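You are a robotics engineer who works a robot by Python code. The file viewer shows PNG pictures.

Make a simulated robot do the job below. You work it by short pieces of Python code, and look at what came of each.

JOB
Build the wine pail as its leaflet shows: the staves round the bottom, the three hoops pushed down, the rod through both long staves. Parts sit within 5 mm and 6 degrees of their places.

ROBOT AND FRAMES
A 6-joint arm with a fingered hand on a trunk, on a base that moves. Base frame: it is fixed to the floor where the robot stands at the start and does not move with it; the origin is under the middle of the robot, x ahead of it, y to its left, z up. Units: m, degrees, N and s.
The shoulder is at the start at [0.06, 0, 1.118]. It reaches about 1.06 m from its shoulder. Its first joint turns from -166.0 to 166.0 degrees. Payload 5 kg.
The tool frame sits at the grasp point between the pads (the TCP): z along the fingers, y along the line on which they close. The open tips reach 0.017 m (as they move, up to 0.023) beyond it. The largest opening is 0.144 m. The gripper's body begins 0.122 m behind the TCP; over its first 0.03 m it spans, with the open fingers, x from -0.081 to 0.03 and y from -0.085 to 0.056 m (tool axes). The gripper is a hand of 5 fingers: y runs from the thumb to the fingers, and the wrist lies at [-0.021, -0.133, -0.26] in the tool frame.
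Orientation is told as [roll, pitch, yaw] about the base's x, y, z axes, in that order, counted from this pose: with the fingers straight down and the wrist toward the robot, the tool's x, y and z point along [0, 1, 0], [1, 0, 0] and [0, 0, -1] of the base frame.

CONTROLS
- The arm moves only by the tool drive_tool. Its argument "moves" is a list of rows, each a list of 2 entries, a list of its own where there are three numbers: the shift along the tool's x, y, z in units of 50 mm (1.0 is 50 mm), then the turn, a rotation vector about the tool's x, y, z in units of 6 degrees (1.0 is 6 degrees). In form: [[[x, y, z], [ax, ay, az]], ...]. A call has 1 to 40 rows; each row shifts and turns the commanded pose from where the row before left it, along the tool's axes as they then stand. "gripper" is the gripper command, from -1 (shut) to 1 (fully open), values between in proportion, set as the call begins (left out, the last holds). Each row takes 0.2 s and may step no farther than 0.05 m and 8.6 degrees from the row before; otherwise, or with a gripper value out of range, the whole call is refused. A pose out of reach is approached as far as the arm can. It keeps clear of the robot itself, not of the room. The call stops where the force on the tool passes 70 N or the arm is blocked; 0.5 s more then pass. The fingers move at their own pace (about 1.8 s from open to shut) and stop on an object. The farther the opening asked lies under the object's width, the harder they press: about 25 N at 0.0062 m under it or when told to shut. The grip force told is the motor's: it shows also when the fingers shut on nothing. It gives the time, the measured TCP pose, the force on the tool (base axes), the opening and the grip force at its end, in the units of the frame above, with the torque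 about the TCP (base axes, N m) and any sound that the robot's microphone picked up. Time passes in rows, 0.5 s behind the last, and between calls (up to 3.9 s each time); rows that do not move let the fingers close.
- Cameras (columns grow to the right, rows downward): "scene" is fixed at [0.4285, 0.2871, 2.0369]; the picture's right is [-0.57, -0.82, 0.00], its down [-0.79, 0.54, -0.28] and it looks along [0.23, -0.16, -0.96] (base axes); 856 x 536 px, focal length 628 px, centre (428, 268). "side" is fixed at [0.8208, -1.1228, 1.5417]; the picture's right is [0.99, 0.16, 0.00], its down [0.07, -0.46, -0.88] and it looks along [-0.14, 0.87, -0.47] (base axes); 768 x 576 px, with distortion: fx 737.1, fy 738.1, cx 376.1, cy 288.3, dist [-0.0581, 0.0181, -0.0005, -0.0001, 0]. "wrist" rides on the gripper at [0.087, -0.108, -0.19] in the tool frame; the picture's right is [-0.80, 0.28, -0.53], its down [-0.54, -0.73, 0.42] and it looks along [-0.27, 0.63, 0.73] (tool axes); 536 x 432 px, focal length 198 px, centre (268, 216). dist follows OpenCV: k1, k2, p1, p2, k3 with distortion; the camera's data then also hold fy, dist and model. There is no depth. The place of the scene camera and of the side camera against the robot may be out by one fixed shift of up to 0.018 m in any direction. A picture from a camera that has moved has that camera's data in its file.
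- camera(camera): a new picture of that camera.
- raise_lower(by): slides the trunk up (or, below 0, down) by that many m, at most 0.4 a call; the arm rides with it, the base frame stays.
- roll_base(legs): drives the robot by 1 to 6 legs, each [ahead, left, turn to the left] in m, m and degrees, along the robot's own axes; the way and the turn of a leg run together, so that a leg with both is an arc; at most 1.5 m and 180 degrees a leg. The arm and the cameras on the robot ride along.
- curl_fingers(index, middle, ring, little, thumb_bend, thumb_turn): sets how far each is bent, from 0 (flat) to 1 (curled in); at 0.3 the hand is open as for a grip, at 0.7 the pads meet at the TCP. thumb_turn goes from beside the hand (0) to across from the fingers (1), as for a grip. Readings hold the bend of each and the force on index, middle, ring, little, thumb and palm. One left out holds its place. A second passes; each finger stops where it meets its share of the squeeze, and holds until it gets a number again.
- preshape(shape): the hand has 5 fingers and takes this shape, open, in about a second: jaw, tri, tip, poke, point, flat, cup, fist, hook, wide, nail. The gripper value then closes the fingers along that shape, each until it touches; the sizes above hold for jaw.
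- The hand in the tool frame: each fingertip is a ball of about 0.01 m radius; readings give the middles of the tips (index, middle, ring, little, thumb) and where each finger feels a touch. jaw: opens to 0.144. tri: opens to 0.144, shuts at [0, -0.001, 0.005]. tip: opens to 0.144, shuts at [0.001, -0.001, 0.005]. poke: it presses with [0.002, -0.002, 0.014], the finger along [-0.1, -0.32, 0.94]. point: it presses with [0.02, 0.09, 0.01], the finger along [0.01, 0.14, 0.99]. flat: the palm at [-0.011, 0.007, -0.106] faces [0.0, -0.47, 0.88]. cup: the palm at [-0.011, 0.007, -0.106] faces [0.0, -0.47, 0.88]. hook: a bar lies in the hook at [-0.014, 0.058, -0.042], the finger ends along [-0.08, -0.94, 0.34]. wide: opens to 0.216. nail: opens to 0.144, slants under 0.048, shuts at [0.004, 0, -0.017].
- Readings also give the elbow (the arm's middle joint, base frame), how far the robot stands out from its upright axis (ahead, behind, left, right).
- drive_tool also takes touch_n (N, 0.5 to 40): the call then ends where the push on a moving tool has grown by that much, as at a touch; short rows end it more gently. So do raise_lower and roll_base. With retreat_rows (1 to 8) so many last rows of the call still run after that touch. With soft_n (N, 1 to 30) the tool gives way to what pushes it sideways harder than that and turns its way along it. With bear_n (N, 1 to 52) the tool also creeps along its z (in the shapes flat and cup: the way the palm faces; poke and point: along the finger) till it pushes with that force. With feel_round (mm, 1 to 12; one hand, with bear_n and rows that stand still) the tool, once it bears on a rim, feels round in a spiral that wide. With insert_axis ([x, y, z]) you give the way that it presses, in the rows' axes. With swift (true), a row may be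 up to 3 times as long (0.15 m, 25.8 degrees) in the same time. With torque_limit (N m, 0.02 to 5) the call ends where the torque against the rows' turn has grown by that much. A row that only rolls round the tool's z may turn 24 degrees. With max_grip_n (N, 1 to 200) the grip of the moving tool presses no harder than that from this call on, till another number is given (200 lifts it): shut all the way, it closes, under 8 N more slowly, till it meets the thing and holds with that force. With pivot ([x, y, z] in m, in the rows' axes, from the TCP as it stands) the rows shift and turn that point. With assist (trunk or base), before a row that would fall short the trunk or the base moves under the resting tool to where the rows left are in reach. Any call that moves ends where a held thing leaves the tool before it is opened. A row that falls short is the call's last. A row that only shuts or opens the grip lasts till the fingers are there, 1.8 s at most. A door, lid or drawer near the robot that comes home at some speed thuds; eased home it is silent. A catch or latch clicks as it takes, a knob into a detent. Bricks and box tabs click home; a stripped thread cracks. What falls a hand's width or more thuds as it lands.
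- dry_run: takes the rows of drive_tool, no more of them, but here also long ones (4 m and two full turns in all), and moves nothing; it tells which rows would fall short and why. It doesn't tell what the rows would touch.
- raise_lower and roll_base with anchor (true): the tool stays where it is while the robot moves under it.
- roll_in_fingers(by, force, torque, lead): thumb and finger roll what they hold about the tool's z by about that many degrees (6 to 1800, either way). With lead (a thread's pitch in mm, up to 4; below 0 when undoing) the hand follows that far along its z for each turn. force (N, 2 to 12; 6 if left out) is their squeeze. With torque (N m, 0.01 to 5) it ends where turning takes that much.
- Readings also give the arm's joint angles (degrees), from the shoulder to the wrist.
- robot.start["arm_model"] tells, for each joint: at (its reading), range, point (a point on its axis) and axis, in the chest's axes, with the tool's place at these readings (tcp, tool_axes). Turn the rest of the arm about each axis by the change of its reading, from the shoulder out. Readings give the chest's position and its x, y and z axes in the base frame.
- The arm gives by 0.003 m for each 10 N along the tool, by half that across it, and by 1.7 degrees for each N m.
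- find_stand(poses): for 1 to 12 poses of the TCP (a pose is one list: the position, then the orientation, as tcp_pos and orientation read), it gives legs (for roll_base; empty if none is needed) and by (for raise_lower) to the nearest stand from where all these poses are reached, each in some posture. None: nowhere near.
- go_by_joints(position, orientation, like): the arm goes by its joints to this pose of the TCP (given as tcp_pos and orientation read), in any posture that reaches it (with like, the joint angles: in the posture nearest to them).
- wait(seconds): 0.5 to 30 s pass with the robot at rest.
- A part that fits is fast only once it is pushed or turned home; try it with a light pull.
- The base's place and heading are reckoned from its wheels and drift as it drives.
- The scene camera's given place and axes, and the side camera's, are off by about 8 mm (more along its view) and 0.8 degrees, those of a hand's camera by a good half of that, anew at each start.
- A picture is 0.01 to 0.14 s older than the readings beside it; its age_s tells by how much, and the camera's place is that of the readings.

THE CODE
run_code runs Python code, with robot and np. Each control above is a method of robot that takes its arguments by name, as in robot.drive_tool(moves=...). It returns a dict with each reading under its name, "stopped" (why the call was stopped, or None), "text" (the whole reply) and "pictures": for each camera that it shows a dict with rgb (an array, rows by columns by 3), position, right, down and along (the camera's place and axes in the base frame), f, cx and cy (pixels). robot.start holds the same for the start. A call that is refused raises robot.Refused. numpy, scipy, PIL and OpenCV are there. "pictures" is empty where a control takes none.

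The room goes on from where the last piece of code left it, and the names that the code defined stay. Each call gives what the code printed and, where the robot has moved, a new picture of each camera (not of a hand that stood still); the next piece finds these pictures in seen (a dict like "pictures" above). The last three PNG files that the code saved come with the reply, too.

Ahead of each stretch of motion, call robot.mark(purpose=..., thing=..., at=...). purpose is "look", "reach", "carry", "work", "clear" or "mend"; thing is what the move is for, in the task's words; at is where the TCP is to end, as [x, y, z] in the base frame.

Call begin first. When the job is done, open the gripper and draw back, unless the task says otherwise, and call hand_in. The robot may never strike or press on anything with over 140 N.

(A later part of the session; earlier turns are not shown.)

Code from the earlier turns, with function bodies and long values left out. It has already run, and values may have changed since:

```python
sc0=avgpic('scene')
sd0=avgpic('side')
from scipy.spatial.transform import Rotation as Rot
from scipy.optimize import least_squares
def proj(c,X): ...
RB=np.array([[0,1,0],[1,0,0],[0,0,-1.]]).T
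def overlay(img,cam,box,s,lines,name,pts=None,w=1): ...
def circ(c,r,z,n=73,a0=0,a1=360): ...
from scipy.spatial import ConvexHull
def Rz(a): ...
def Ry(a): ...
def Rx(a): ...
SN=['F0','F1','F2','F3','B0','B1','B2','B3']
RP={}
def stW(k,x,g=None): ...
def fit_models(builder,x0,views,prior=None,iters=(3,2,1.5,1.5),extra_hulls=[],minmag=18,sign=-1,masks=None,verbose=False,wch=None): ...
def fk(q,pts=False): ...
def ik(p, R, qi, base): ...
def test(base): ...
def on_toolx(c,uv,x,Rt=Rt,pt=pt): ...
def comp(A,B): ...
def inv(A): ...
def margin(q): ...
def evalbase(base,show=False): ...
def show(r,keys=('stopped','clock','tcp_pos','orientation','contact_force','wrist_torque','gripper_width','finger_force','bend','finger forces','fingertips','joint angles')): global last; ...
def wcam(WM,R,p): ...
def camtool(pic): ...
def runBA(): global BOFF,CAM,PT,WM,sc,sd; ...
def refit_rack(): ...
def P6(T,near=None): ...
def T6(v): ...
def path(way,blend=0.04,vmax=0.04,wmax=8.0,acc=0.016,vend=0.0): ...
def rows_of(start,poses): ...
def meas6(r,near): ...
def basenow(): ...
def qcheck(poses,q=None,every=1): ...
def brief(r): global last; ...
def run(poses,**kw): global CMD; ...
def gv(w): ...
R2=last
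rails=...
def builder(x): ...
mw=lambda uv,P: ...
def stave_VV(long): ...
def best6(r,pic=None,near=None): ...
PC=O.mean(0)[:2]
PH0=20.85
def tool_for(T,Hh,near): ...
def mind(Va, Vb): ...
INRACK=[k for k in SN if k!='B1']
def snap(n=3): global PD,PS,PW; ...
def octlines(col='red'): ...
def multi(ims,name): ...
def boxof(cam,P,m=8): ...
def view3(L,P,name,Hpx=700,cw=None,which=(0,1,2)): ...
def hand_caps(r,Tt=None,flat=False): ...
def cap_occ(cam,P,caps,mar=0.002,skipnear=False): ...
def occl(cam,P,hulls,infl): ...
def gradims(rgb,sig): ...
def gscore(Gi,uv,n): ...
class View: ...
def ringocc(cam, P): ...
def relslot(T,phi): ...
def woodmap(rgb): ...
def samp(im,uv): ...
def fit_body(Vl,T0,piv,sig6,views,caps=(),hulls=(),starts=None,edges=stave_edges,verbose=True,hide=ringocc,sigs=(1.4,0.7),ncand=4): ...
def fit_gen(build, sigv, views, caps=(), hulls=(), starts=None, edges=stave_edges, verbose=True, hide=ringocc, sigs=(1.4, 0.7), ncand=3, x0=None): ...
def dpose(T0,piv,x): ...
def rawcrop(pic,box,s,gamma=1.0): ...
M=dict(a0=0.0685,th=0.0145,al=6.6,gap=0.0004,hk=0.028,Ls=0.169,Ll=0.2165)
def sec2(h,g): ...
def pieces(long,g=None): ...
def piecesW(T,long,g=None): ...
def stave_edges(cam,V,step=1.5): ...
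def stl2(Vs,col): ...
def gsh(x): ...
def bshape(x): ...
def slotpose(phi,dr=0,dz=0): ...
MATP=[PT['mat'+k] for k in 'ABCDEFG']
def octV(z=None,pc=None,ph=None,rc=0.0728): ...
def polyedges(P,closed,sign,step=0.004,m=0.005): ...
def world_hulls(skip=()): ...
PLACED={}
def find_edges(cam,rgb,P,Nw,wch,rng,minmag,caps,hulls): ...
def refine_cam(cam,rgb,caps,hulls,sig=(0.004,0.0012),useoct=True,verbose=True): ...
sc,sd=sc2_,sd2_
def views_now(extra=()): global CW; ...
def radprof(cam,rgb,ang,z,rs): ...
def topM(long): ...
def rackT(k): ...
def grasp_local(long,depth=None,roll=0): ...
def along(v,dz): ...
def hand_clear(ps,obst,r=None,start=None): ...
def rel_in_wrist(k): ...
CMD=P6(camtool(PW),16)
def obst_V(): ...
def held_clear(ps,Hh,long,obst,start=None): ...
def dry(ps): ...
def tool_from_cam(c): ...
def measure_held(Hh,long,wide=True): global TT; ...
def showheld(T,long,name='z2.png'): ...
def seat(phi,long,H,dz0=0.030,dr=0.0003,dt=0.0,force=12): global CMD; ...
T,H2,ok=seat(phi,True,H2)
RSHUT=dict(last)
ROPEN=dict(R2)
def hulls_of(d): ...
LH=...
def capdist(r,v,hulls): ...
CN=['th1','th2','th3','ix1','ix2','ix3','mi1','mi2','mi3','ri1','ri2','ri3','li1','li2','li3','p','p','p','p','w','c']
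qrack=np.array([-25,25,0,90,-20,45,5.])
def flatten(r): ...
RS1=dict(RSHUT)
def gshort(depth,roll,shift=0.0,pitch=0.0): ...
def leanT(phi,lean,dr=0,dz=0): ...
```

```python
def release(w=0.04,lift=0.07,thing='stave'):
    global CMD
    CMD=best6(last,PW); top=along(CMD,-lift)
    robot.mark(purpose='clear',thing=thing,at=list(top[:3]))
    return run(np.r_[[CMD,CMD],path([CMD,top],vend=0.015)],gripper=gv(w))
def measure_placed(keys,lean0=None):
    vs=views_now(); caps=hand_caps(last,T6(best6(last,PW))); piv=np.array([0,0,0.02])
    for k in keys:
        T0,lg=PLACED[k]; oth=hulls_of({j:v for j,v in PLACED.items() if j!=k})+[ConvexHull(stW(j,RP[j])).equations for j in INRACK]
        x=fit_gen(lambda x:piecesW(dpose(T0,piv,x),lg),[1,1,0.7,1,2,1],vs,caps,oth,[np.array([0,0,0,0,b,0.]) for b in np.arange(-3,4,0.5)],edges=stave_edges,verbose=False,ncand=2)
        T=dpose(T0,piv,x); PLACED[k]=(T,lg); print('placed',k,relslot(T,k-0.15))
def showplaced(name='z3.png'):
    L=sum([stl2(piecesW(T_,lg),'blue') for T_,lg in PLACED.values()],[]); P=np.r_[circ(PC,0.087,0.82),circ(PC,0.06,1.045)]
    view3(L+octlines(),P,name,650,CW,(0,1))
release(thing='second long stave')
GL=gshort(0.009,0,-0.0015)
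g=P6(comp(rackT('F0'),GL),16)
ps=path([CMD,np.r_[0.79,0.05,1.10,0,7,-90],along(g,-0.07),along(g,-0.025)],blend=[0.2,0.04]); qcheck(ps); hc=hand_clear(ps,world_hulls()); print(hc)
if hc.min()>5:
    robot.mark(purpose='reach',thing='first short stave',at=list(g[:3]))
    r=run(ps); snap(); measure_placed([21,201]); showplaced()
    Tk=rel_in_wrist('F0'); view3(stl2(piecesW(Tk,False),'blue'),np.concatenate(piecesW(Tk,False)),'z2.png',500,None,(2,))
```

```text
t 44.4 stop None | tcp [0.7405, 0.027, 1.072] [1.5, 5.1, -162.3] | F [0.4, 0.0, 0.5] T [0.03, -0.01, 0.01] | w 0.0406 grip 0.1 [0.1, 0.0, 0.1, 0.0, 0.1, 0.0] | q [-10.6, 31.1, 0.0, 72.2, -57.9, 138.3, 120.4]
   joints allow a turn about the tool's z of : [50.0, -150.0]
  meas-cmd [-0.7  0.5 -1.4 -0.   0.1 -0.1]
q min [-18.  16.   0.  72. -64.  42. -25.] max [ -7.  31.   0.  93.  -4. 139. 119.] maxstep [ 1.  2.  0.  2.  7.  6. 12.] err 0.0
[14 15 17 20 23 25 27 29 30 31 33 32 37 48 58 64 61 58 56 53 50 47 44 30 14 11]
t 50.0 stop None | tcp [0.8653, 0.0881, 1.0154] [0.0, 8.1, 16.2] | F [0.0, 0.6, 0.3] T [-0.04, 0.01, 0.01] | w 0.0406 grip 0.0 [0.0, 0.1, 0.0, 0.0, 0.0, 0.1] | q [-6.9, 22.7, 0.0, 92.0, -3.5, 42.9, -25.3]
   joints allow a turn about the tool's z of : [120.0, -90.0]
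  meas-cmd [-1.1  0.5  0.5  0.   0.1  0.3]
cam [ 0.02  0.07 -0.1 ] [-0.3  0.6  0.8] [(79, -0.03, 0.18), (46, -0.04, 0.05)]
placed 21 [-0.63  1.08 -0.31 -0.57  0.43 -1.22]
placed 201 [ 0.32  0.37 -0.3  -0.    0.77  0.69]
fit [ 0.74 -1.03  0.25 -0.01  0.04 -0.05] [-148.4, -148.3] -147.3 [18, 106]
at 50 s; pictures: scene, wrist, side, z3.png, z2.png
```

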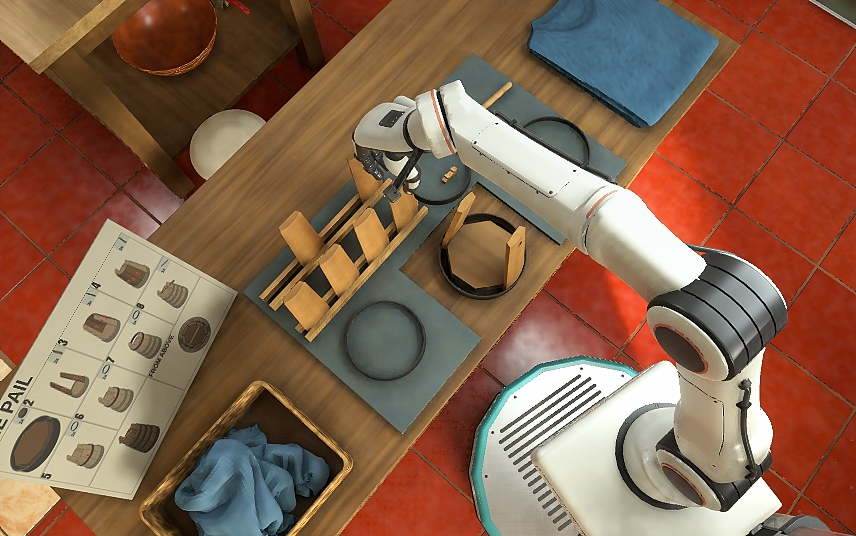

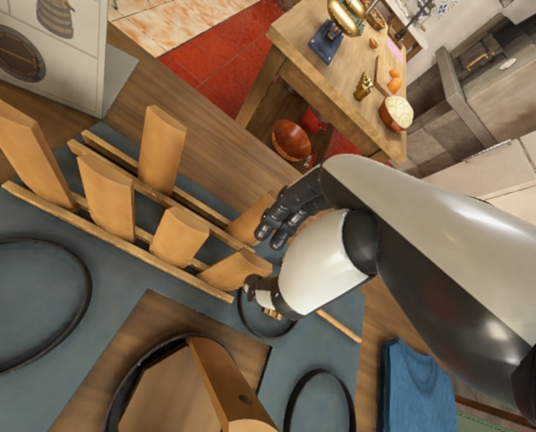

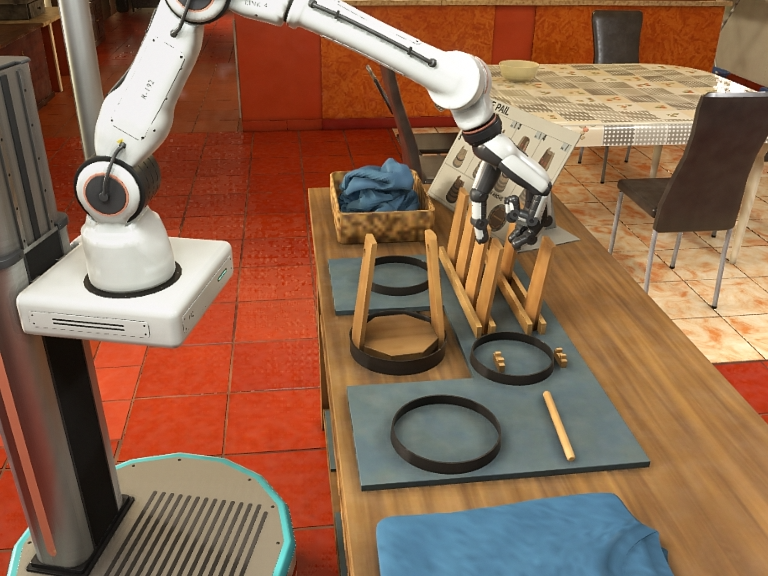

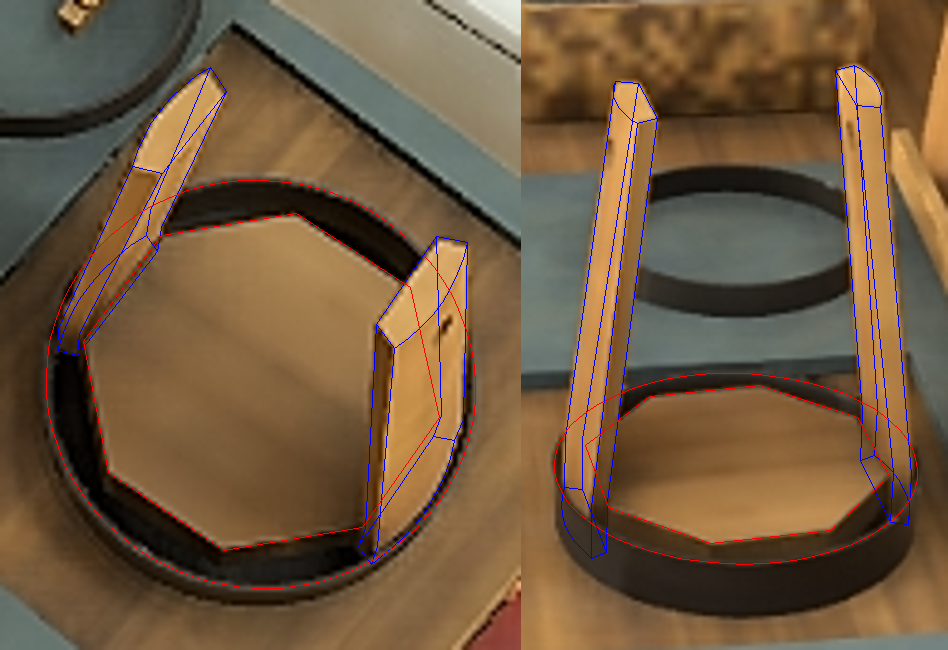

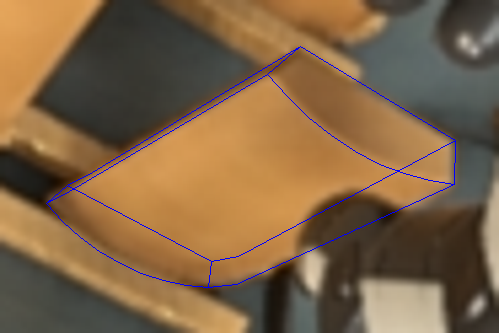

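```python
def grip_stave(k,GL,Tk):
    global CMD
    CMD=P6(camtool(PW),16); g=P6(comp(Tk,GL),16)
    run(path([CMD,g],vmax=0.015,acc=0.012))
    r=robot.drive_tool(moves=[[[0,0,0],[0,0,0]]],gripper=-1); brief(r); print(r['fingertips'])
    INRACK.remove(k); return inv(GL)
def slotT(phi,lean=0,dr=0,dz=0,dt=0): return comp(leanT(phi,lean,dr,dz),(np.eye(3),np.array([0,dt,0])))
def seat(phi,long,H,dz0=0.030,dr=0.0003,dt=0.0,force=12,lean=0):
    global CMD
    sp=lambda dz: slotT(phi,lean,dr,dz,dt)
    CMD=P6(TT,CMD[5]); tg=tool_for(sp(dz0),H,CMD[5])
    r=run(path([CMD,tg],vmax=0.008,acc=0.006))
    snap(); T,H=measure_held(H,long,wide=False); e=relslot(T,phi); print('before entry',e)
    if abs(e[0]+dr*1000+lean*0.21)>2 or abs(e[1]-dt*1000)>2.5: return T,H,False
    return push_in(phi,long,H,sp,min(dz0,e[2]/1000)-0.001,force)
def push_in(phi,long,H,sp,dz,force):
    global CMD
    CMD=P6(TT,CMD[5])
    a=tool_for(sp(dz),H,CMD[5]); b=tool_for(sp(-0.008),H,CMD[5])
    r=run(np.array([a+(b-a)*t for t in np.linspace(0,1,max(3,int((dz+0.008)/0.0033)+1))]),touch_n=force)
    snap(); T,H=measure_held(H,long,wide=False); e=relslot(T,phi); print('after',e)
    return T,H,e[2]<2.5
Hh=grip_stave('F0',GL,Tk); phi=PH0+45
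hov=tool_for(slotT(phi,-0.7,0.006,0.037,-0.003),Hh,-114)
up=-T6(CMD)[0][:,2]
out=tool_for(slotT(phi,-0.7,0.035,0.085,-0.01),Hh,-114); out[5]+=15
ps=path([CMD,CMD+np.r_[up*0.04,0,0,0],CMD+np.r_[-0.015,0.0,0.095,0,0,-12],out,hov],blend=[0.02,0.04,0.06]); Q=qcheck(ps)
a=held_clear(ps,Hh,False,obst_V()); b=hand_clear(ps,world_hulls()); print(a);print(b)
if a.min()>2 and b.min()>0 and dry(ps):
    robot.mark(purpose='carry',thing='first short stave',at=list(tool_for(slotpose(phi),Hh,-114)[:3]))
    r=run(ps); print(r['fingertips'])
    snap(); T,H2=measure_held(Hh,False); print(relslot(T,phi)); showheld(T,False)
```

```text
t 50.9 stop None | tcp [0.8651, 0.0866, 0.9906] [-0.2, 8.0, 15.5] | F [0.3, 0.2, -0.1] T [0.01, 0.0, 0.0] | w 0.0406 grip 0.1 [0.1, 0.0, 0.1, 0.0, 0.0, 0.0] | q [-7.1, 24.0, 0.0, 93.9, -2.8, 38.9, -23.6]
   joints allow a turn about the tool's z of : [120.0, -100.0]
  meas-cmd [ 1.   0.7  0.2 -0.2  0.  -0.4]
t 52.6 stop None | tcp [0.865, 0.0866, 0.9907] [-0.2, 8.0, 15.5] | F [0.0, 0.7, -0.2] T [0.03, -0.02, -0.01] | w 0.0109 grip 25.0 [8.7, 8.2, 0.0, 0.0, 16.6, 0.0] | q [-7.1, 24.0, 0.0, 93.9, -2.7, 38.8, -23.6]
   mean force : [0.04, 0.23, 0.21]
   touch : [[0.0115, 0.0049, 0.005], [-0.0123, 0.0046, 0.0049], None, None, [0.0005, -0.0103, 0.0032]]
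   joints allow a turn about the tool's z of : [120.0, -100.0]
[[0.012, 0.0118, 0.0053], [-0.0117, 0.0116, 0.0054], [-0.0352, -0.0102, -0.0817], [-0.0512, -0.0108, -0.0914], [-0.0005, -0.0174, 0.0042]]
q min [-24.  12.   0.  91. -60.  40. -25.] max [ -7.  24.   0.  98.  -3. 107. 106.] maxstep [ 2.  4.  0.  2.  7.  6. 13.] err 0.0
[24 24 19 18 21 24 27 30 25 22 20 23 35 43 45 42 32 18 10  7]
[14 21 39 55 66 66 64 63 60 51 41 29 22 18 17 17 12  2  0  3]
at 53 s; pictures: scene, wrist, side
```

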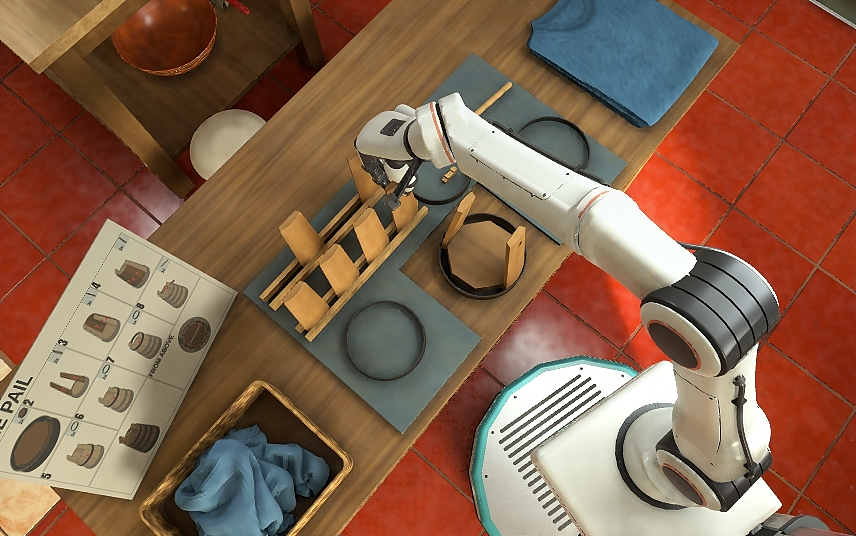

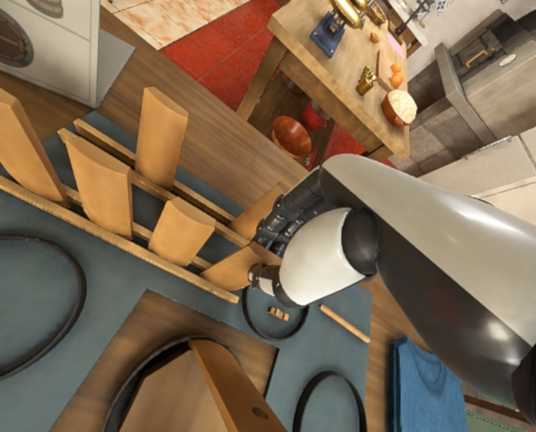

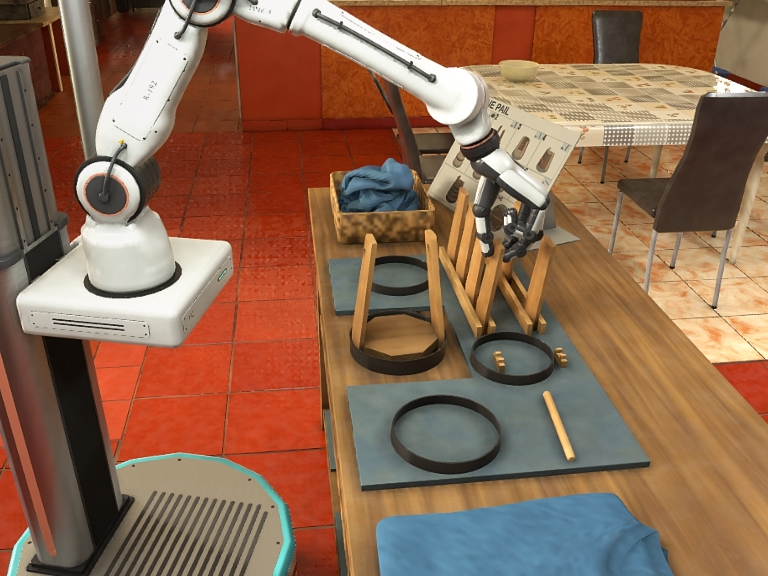

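```python
hov=tool_for(slotT(phi,-0.7,0.005,0.037,-0.005),Hh,-114)
out=tool_for(slotT(phi,-0.7,0.02,0.085,-0.022),Hh,-114); out[5]+=5
ps=path([CMD,CMD+np.r_[up*0.04,0,0,0],CMD+np.r_[-0.015,0.0,0.095,0,0,-12],out,hov],blend=[0.02,0.04,0.04]); Q=qcheck(ps)
a=held_clear(ps,Hh,False,obst_V()); b=hand_clear(ps,world_hulls()); print(a);print(b)
if a.min()>2 and b.min()>2 and dry(ps):
    robot.mark(purpose='carry',thing='first short stave',at=list(tool_for(slotpose(phi),Hh,-114)[:3]))
    r=run(ps); print(r['fingertips'])
    snap(); T,H2=measure_held(Hh,False); print(relslot(T,phi)); showheld(T,False)
```

```text
q min [-24.  12.   0.  91. -60.  40. -25.] max [ -7.  24.   0.  98.  -3. 110. 106.] maxstep [ 2.  4.  0.  2.  7.  6. 13.] err 0.0
[24 24 19 18 22 26 29 27 21 17 16 23 33 39 39 34 30 24 13  9]
[14 22 40 56 66 66 64 64 55 45 34 23 18 17 18 15 19 11  7  4]
t 57.1 stop None | tcp [0.7202, 0.062, 1.021] [0.2, 6.0, -114.2] | F [-0.1, -0.5, -0.4] T [0.0, 0.03, 0.01] | w 0.0093 grip 25.0 [11.6, 11.6, 0.0, 0.0, 22.9, 0.1] | q [-20.5, 21.8, 0.0, 93.0, -55.5, 106.8, 105.9]
   touch : [[0.012, 0.0051, 0.0052], [-0.0117, 0.0047, 0.0047], None, None, [0.0011, -0.0101, 0.004]]
   joints allow a turn about the tool's z of : [100.0, -100.0]
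  meas-cmd [ 1.3  0.5 -0.1  0.2 -0.  -0. ]
[[0.012, 0.0118, 0.0053], [-0.0117, 0.0116, 0.0054], [-0.0362, -0.0076, -0.0932], [-0.0523, -0.0084, -0.1001], [-0.0005, -0.0174, 0.0042]]
cam [0.01 0.26 0.09] [ 1.4 -1.9 -1.5] [(156, -0.06, 0.13), (1, -0.17, 0.17)]
fit [ 0.63  1.06  1.72  0.45  1.2  -2.07] [-254.9, -254.8, -254.7] -255.1 [26, 36, 44, 120]
[-8.4  -3.12 37.47  0.55  0.61 -2.05]
at 57 s; pictures: scene, wrist, side, z2.png
```

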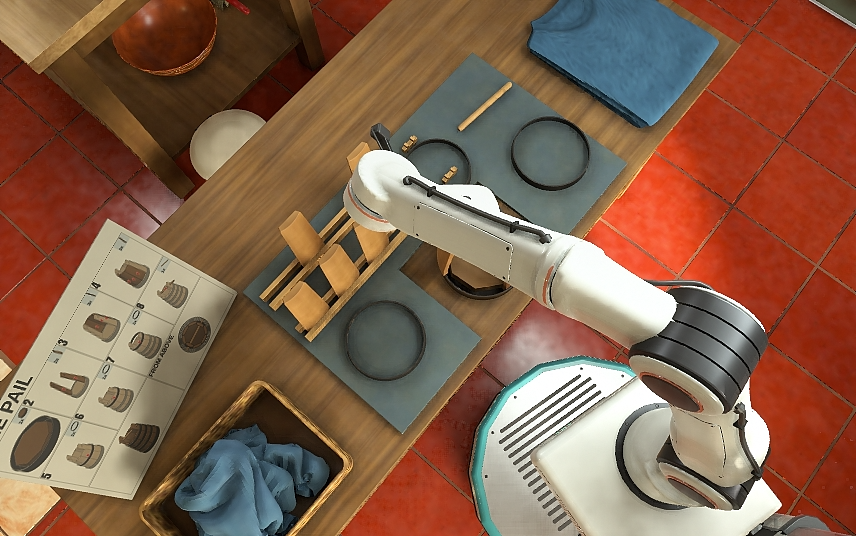

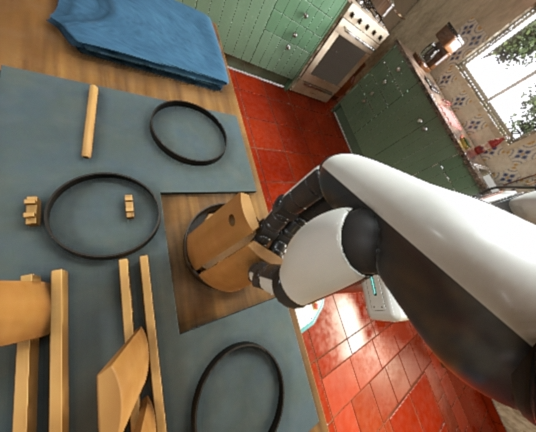

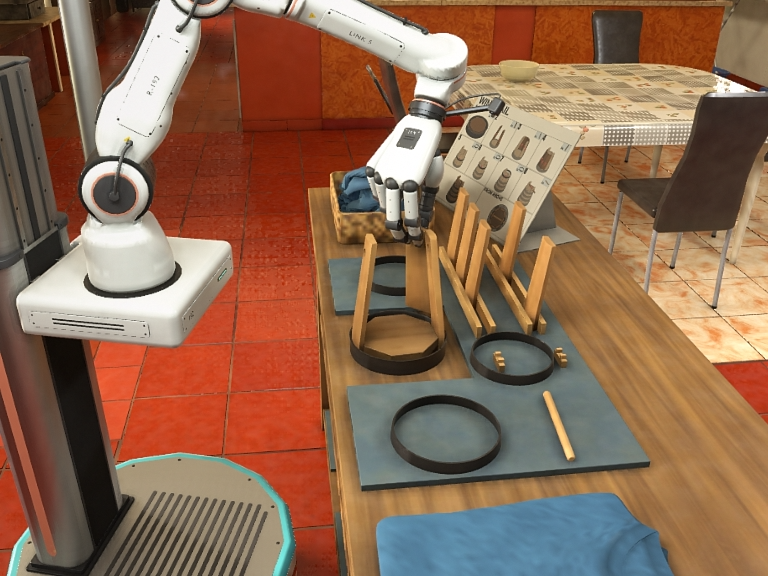

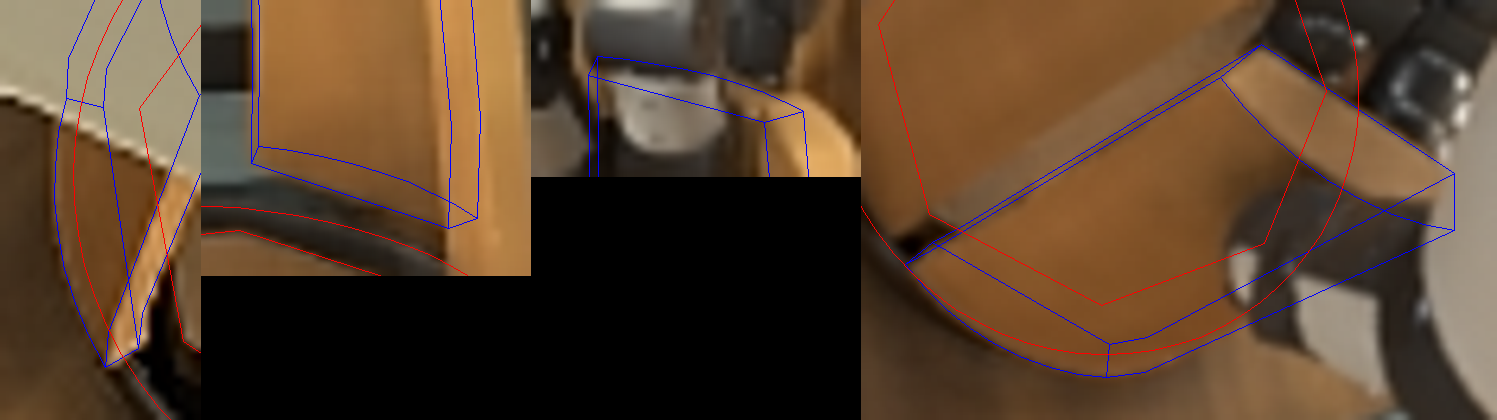

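```python
def refit_mat():
    global MATP
    H0=[ConvexHull(stW(k,RP[k])).equations for k in SN]+rails
    new=[]
    for a,b in zip(MATP[:-1],MATP[1:]):
        P,N=polyedges([a,b],False,-1,0.003); L=np.linalg.norm(b-a); rowsA=[];rhs=[];info=[]
        for c,im in((sc,sc0),(sd,sd0)):
            Pk,u,n=find_edges(c,im['rgb'],P,N,[-0.3,0.2,1],1.5,14,[],H0)
            if len(Pk)<5: continue
            J=((proj(c,Pk+N[0]*0.001)-proj(c,Pk))*n).sum(1); e=((u-proj(c,Pk))*n).sum(1); t=np.linalg.norm(Pk-a,axis=1)/L
            rowsA.append(np.c_[J*(1-t),J*t]); rhs.append(e); info.append((len(e),round(float(np.median(e/J)),2)))
        A=np.concatenate(rowsA); y=np.concatenate(rhs)
        d=least_squares(lambda d:(A@d-y)/0.2,[0,0],loss='soft_l1').x; print(d.round(2),info)
        new.append((a+N[0]*d[0]/1000,b+N[0]*d[1]/1000))
    def isect(l,m):
        s=np.linalg.solve(np.c_[(l[1]-l[0])[:2],-(m[1]-m[0])[:2]],(m[0]-l[0])[:2]); return l[0]+s[0]*(l[1]-l[0])
    MATP=[new[0][0]]+[isect(l,m) for l,m in zip(new[:-1],new[1:])]+[new[-1][1]]
refit_mat()
T,H2=measure_held(H2,False,False); print(relslot(T,phi))
T,H2,ok=seat(phi,False,H2,lean=-0.7); print(ok); showheld(T,False)
```

```text
[-0.36  0.45] [(121, -0.02), (137, 0.01)]
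[0.98 0.35] [(75, 0.49), (75, 0.87)]
[ 1.15 -1.24] [(69, -0.4), (69, 0.66)]
[-0.65 -0.6 ] [(81, -0.91), (79, -0.38)]
[0.04 0.63] [(69, 0.39), (69, -0.11)]
[0.43 0.26] [(75, 0.25), (75, 0.6)]
cam [0.06 0.05 0.12] [ 3.4 -2.3 -1.2] [(157, -0.01, 0.14)]
fit [ 0.53 -0.4  -0.75  0.    0.08  0.25] [-256.2, -256.2, -256.1] -256.2 [26, 36, 43, 120]
[-8.36 -2.88 37.4   0.36  0.63 -1.87]
t 58.1 stop None | tcp [0.7228, 0.0572, 1.012] [-0.4, 4.7, -112.4] | F [0.6, -1.3, -1.3] T [0.01, 0.02, 0.02] | w 0.0092 grip 25.1 [11.2, 11.3, 0.0, 0.1, 22.4, 0.0] | q [-20.5, 22.8, 0.0, 93.1, -56.5, 106.3, 104.8]
   touch : [[0.0129, 0.0051, 0.0049], [-0.0117, 0.0059, 0.0058], None, None, [0.0009, -0.0099, 0.0038]]
   joints allow a turn about the tool's z of : [100.0, -100.0]
  meas-cmd [ 1.5  0.7 -1.1  0.1 -0.  -0. ]
cam [ 0.15 -0.13  0.08] [ 2.3 -2.7 -0.9] [(153, -0.05, 0.13)]
fit [ 0.19 -0.33 -0.36 -0.05  0.18  0.68] [-280.4, -280.3, -280.1] -278.6 [34, 36, 39, 118]
before entry [-1.39 -1.46 28.65 -0.11 -0.5   0.65]
t 61.1 stop stopped in row 11: the force on the tool changed by as much as was asked; the commanded pose now lies on the row's line, as far along as the tool got | tcp [0.7231, 0.055, 0.9823] [-0.4, 4.7, -112.9] | F [-1.8, 0.6, 2.8] T [-0.01, -0.02, 0.0] | w 0.0092 grip 24.7 [11.4, 11.5, 0.0, 0.1, 22.8, 0.0] | q [-20.3, 24.9, 0.0, 94.7, -54.4, 101.8, 108.6]
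   touch : [[0.0121, 0.0047, 0.0046], [-0.0116, 0.005, 0.0053], None, None, [0.0, -0.0101, 0.0041]]
   joints allow a turn about the tool's z of : [100.0, -100.0]
   stopped in row 11 : the force on the tool changed by as much as was asked; the commanded pose now lies on the row's line, as far along as the tool got
cam [ 0.12 -0.1   0.16] [ 2.4 -2.2 -1.2] [(145, -0.05, 0.12)]
fit [-0.08  1.13  0.32 -0.53  0.58  0.73] [-201.1, -201.0, -201.0] -194.8 [72, 122]
after [-2.06 -0.79 -1.79 -0.68  0.06  0.81]
True
at 61 s; pictures: scene, wrist, side, z2.png
```

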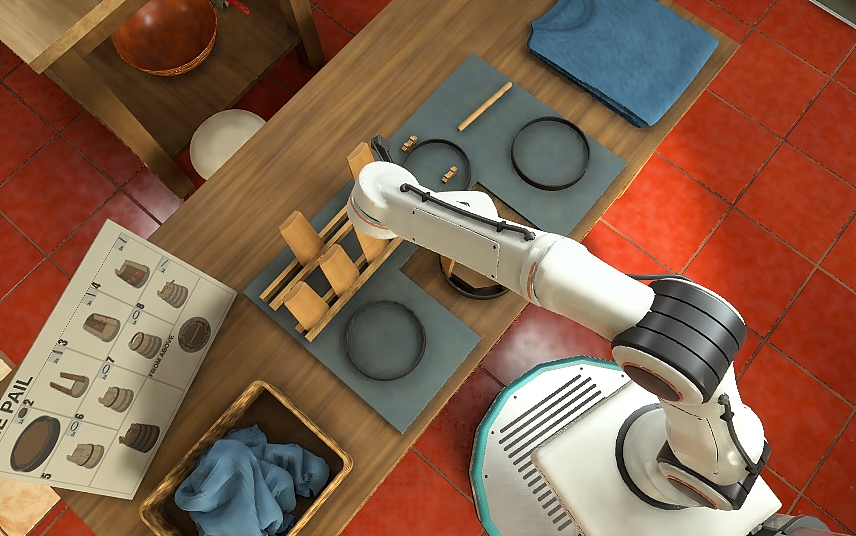

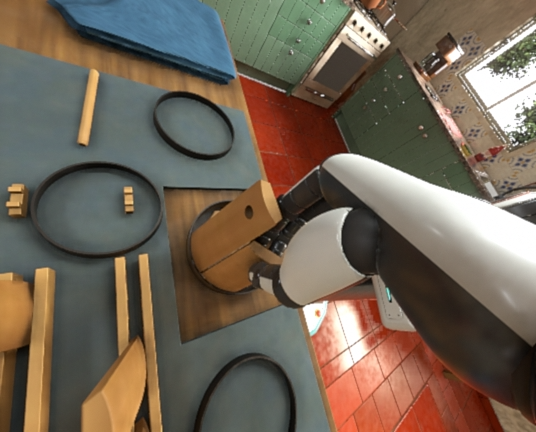

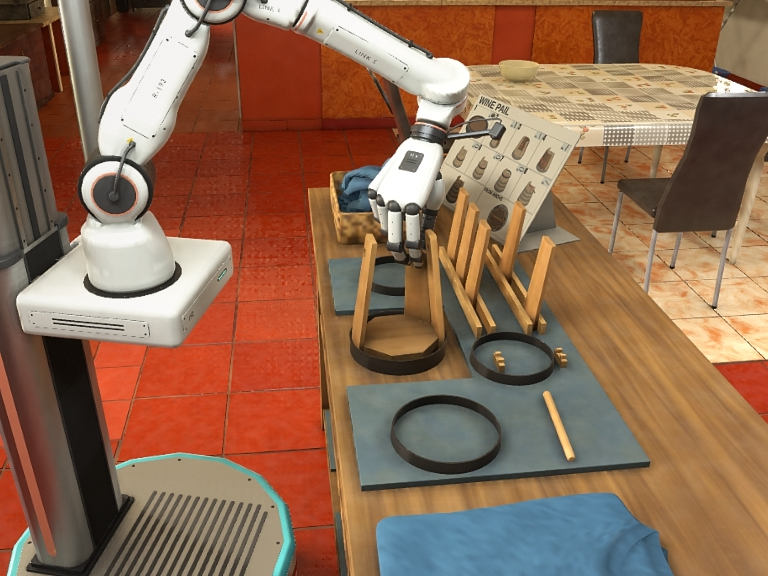

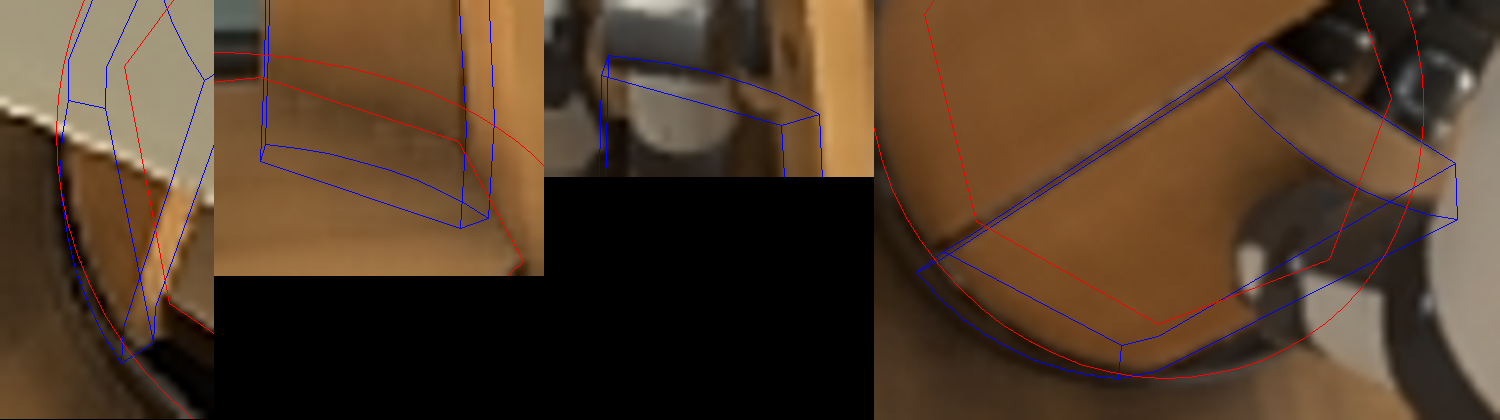

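```python
PLACED[66]=(slotT(phi,0.3),False)
def next_stave(k,GL,name,via=None):
    global Tk
    g=P6(comp(rackT(k),GL),16); pre=along(g,-0.025)
    ax=rackT(k)[0]@Ry(M['al'])@np.array([0,0,1.])
    pre=g+np.r_[ax*0.025,0,0,0]; hi=g+np.r_[ax*0.075,0,0,0]
    mid=CMD+(hi-CMD)*0.5; mid[2]=max(1.09,mid[2])
    ps=path([CMD,mid,hi,pre],blend=[0.15,0.04]); qcheck(ps); hc=hand_clear(ps,world_hulls()); print(hc)
    if hc.min()<=4: return False
    robot.mark(purpose='reach',thing=name,at=list(g[:3]))
    run(ps); snap(); measure_placed(list(PLACED)); showplaced()
    Tk=rel_in_wrist(k); view3(stl2(piecesW(Tk,False),'blue'),np.concatenate(piecesW(Tk,False)),'z2.png',400,None,(2,)); return True
release(w=0.036,lift=0.092,thing='first short stave')
GL=gshort(0.008,-10,0.001)
print(next_stave('F1',GL,'second short stave'))
```

```text
t 63.9 stop None | tcp [0.7194, 0.05, 1.0732] [-0.4, 4.7, -112.9] | F [0.4, -0.3, -0.9] T [0.05, -0.04, 0.04] | w 0.0372 grip 0.1 [0.0, 0.0, 0.1, 0.0, 0.0, 0.0] | q [-19.8, 19.4, 0.0, 89.2, -61.5, 115.9, 96.9]
   joints allow a turn about the tool's z of : [100.0, -100.0]
  meas-cmd [-0.2  1.2 -0.8 -0.   0.   0. ]
q min [-24.  17.   0.  88. -62.  44.  -1.] max [-20.  23.   0.  92. -28. 115.  96.] maxstep [1. 1. 0. 2. 5. 5. 9.] err 0.0
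[17 17 18 20 22 24 25 31 46 61 65 64 61 59 56 53 50 31 13 10]
t 68.4 stop None | tcp [0.8459, 0.1763, 1.0151] [-10.3, 7.8, 15.7] | F [0.3, -1.1, 0.3] T [-0.02, -0.05, -0.02] | w 0.0372 grip 0.1 [0.1, 0.0, 0.0, 0.0, 0.0, 0.1] | q [-21.2, 22.6, 0.0, 92.2, -29.4, 43.8, 1.7]
   joints allow a turn about the tool's z of : [110.0, -100.0]
  meas-cmd [ 1.6  0.9 -0.8 -0.3 -0.2 -0.2]
cam [-0.02  0.07  0.03] [-0.   1.5  0.5] [(76, -0.1, 0.21), (17, -0.02, 0.05)]
placed 201 [ 0.15  0.5  -0.11 -0.03  0.94  1.  ]
placed 21 [-1.08  1.54 -0.12 -0.37  0.32 -1.19]
placed 66 [-0.65  0.18 -0.97 -0.09  0.42  0.88]
fit [-0.64 -2.49  0.31  0.2  -0.02 -0.37] [-180.3, -180.2] -175.4 [29, 124]
True
at 68 s; pictures: scene, wrist, side, z3.png, z2.png
```

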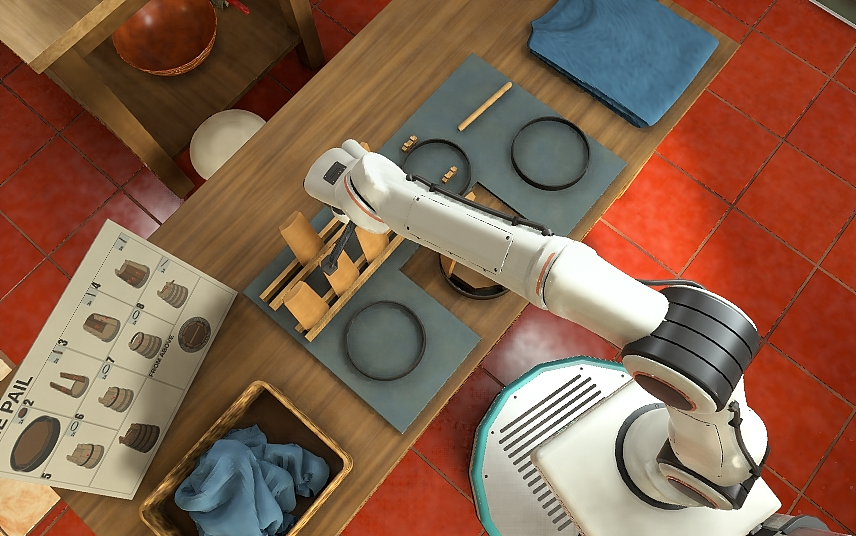

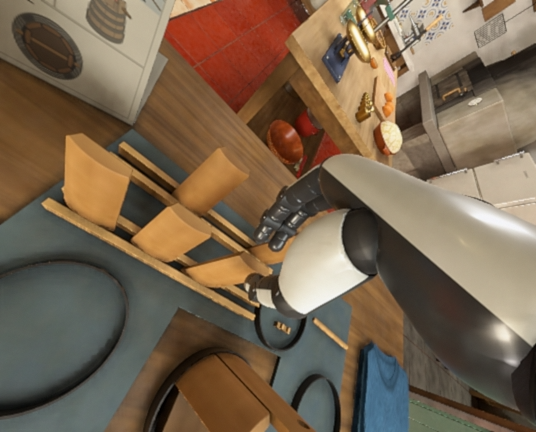

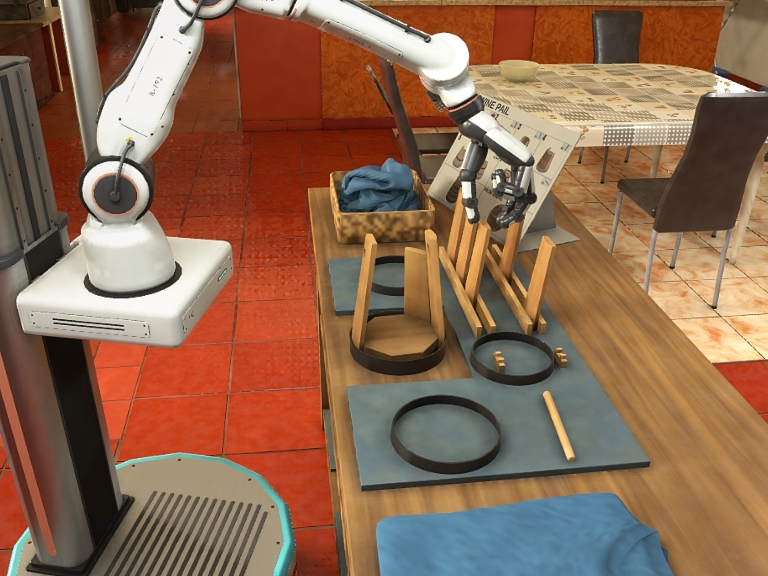

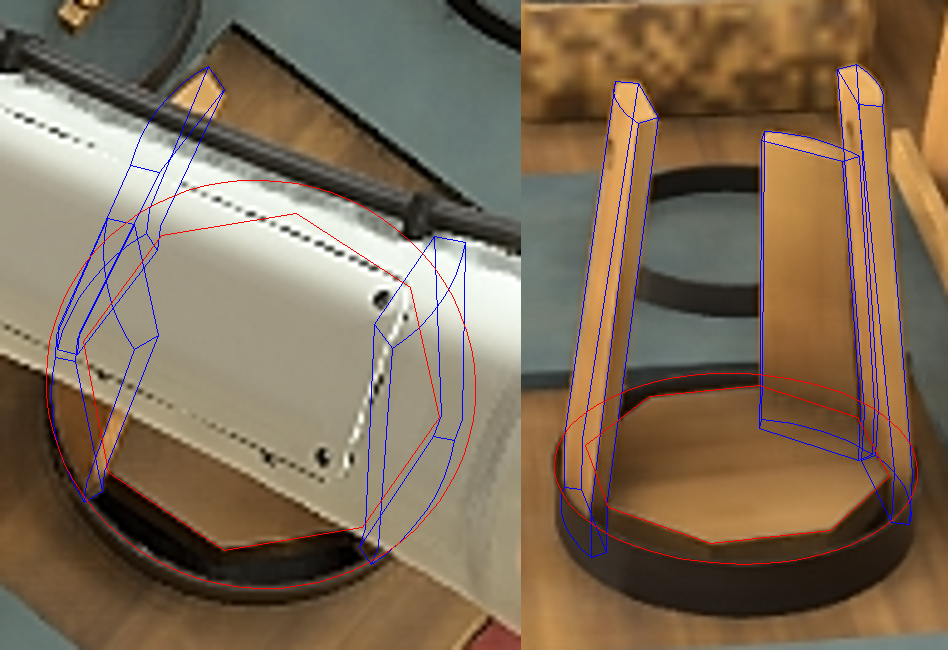

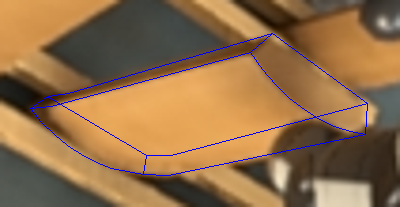

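```python
Tk=comp(Tk,(np.eye(3),np.array([0,-0.0005,0])))
Hh=grip_stave('F1',GL,Tk); phi=PH0+90; LEAN=-1.3
def carry(phi,Hh,yaw,name,hovoff,outoff,vias=(),lift=0.095,minc=1,lean=None,first=(-0.015,0,-12)):
    global T,H2
    hov=tool_for(slotT(phi,LEAN,hovoff[0],0.037,hovoff[1]),Hh,yaw)
    out=tool_for(slotT(phi,LEAN,outoff[0],0.088,outoff[1]),Hh,yaw); out[5]+=4*np.sign(16-yaw)
    up=Rz(16)@Ry(7.9)@np.array([0,0,1.])
    W=[CMD,CMD+np.r_[up*0.04,0,0,0],CMD+np.r_[first[0],first[1],lift,0,0,first[2]]]+list(vias)+[out,hov]
    ps=path(W,blend=[0.02,0.04]+[0.08]*len(vias)+[0.04]); Q=qcheck(ps)
    a=held_clear(ps,Hh,False,obst_V()); b=hand_clear(ps,world_hulls()); print(a);print(b)
    if a.min()>minc and b.min()>minc and dry(ps):
        robot.mark(purpose='carry',thing=name,at=list(tool_for(slotpose(phi),Hh,yaw)[:3]))
        r=run(ps); print(r['fingertips'])
        snap(); T,H2=measure_held(Hh,False); print(relslot(T,phi)); showheld(T,False); return True
    return False
carry(phi,Hh,-69,'second short stave',(0.005,-0.004),(0.025,-0.012))
```

```text
t 69.3 stop None | tcp [0.8414, 0.1724, 0.9894] [-10.0, 8.2, 15.8] | F [0.2, -1.6, -0.3] T [0.05, 0.0, -0.02] | w 0.0372 grip 0.1 [0.0, 0.1, 0.0, 0.0, 0.0, 0.1] | q [-20.8, 23.5, 0.0, 94.8, -28.8, 40.2, 3.5]
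   joints allow a turn about the tool's z of : [110.0, -100.0]
  meas-cmd [ 0.2  1.  -2.1 -0.2  0.3  0.2]
t 71.0 stop None | tcp [0.8417, 0.1724, 0.9899] [-9.9, 8.2, 15.8] | F [0.2, -0.2, 0.0] T [0.01, -0.05, 0.0] | w 0.0125 grip 25.1 [2.3, 1.0, 0.0, 0.1, 3.3, 0.0] | q [-20.8, 23.4, 0.0, 94.7, -28.8, 40.2, 3.5]
   mean force : [-0.1, 0.22, 0.22]
   touch : [[0.0121, 0.0042, 0.0061], [-0.0135, 0.0039, 0.0045], None, None, [0.0016, -0.0112, 0.0045]]
   joints allow a turn about the tool's z of : [110.0, -100.0]
[[0.0125, 0.0124, 0.006], [-0.0116, 0.0123, 0.0047], [-0.0347, -0.01, -0.0793], [-0.0519, -0.0108, -0.0882], [0.0003, -0.021, 0.0043]]
q min [-28.   6.   0.  90. -60.  41.   1.] max [-21.  23.   0. 109. -28.  93.  76.] maxstep [1. 2. 0. 3. 6. 7. 9.] err 0.0
[27 27 21 21 32 48 45 34 25 19 22 23 15  9  6]
[31 33 39 52 64 63 67 45 29 29 28 32 15 16 11]
t 74.5 stop None | tcp [0.6709, 0.0594, 1.0204] [-10.3, 5.7, -69.1] | F [0.5, 0.5, -1.4] T [-0.02, 0.0, 0.0] | w 0.01 grip 24.9 [11.7, 10.4, 0.1, 0.0, 21.8, 0.0] | q [-24.4, 10.1, 0.0, 109.1, -58.2, 89.3, 75.7]
   touch : [[0.0129, 0.0047, 0.0048], [-0.013, 0.0047, 0.005], None, None, [0.001, -0.0099, 0.004]]
   joints allow a turn about the tool's z of : [150.0, -190.0]
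  meas-cmd [-0.8 -1.2 -1.8 -0.3  0.3  0. ]
[[0.0127, 0.0129, 0.0049], [-0.0131, 0.0116, 0.0053], [-0.036, -0.0071, -0.0931], [-0.0522, -0.0077, -0.0994], [-0.0007, -0.0179, 0.0031]]
cam [ 0.03  0.15 -0.05] [ 1.5  0.5 -0.7] [(123, -0.08, 0.18), (26, 0.0, 0.09)]
fit [ 1.01  3.16  2.66  1.06  0.97 -0.05] [-288.2, -288.1, -288.1] -328.6 [54, 38, 131, 135]
[-8.07  0.16 38.45  0.84  0.03  0.09]
at 74 s; pictures: scene, wrist, side, z2.png
```

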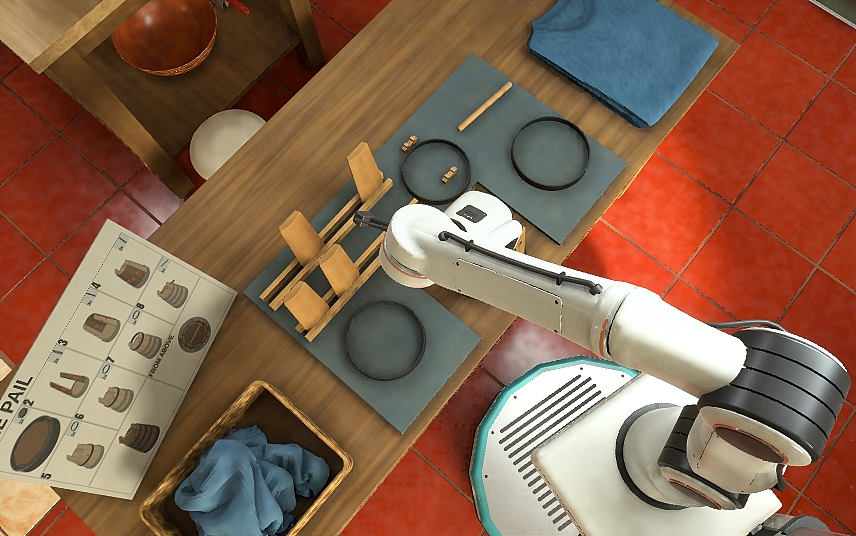

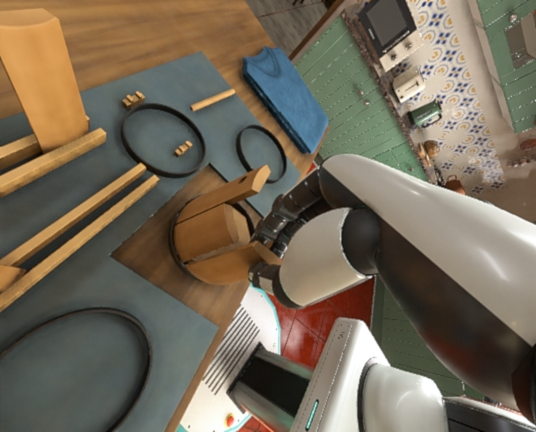

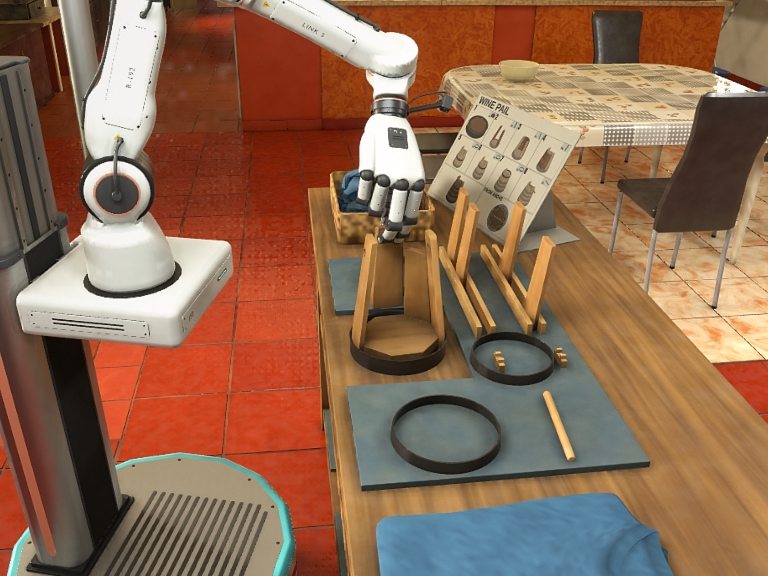

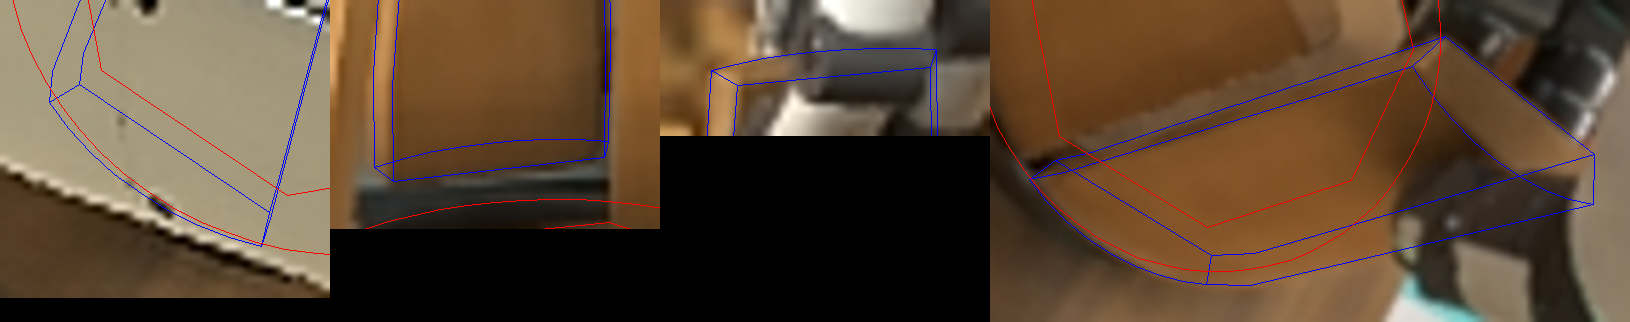

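```python
PH=hulls_of(PLACED)
for lean in(-1.3,-2,-2.5):
  for dz in(0.005,0):
    v=tool_for(slotT(phi,lean,0.0003,dz),H2,-69); dd=capdist(last,v,PH); i=np.argsort(dd)[:4]; print(lean,dz,[(CN[j],round(dd[j],1)) for j in i])
# check the capsule model on the side picture
L=[(np.array([a,b]),'red') for a,b,q in hand_caps(last,TT)[:19]]
overlay(PD['rgb'],sd,(345,140,450,260),7,L+sum([stl2(piecesW(T_,lg),'blue') for T_,lg in PLACED.values()],[]),'z1.png')
```

```text
-1.3 0.005 [('ix1', np.float64(1.4)), ('li3', np.float64(2.7)), ('li2', np.float64(3.7)), ('ri3', np.float64(4.2))]
-1.3 0 [('ix1', np.float64(1.5)), ('li3', np.float64(1.6)), ('li2', np.float64(2.6)), ('ri3', np.float64(4.9))]
-2 0.005 [('ix1', np.float64(1.2)), ('li3', np.float64(3.9)), ('ri3', np.float64(4.2)), ('ri2', np.float64(4.2))]
-2 0 [('ix1', np.float64(1.2)), ('li3', np.float64(3.3)), ('ri3', np.float64(4.8)), ('ri2', np.float64(4.8))]
-2.5 0.005 [('ix1', np.float64(0.9)), ('ri3', np.float64(4.2)), ('ri2', np.float64(4.2)), ('li3', np.float64(5.7))]
-2.5 0 [('ix1', np.float64(1.2)), ('ri3', np.float64(4.8)), ('ri2', np.float64(4.8)), ('li3', np.float64(5.1))]
at 74 s; pictures: z1.png
```

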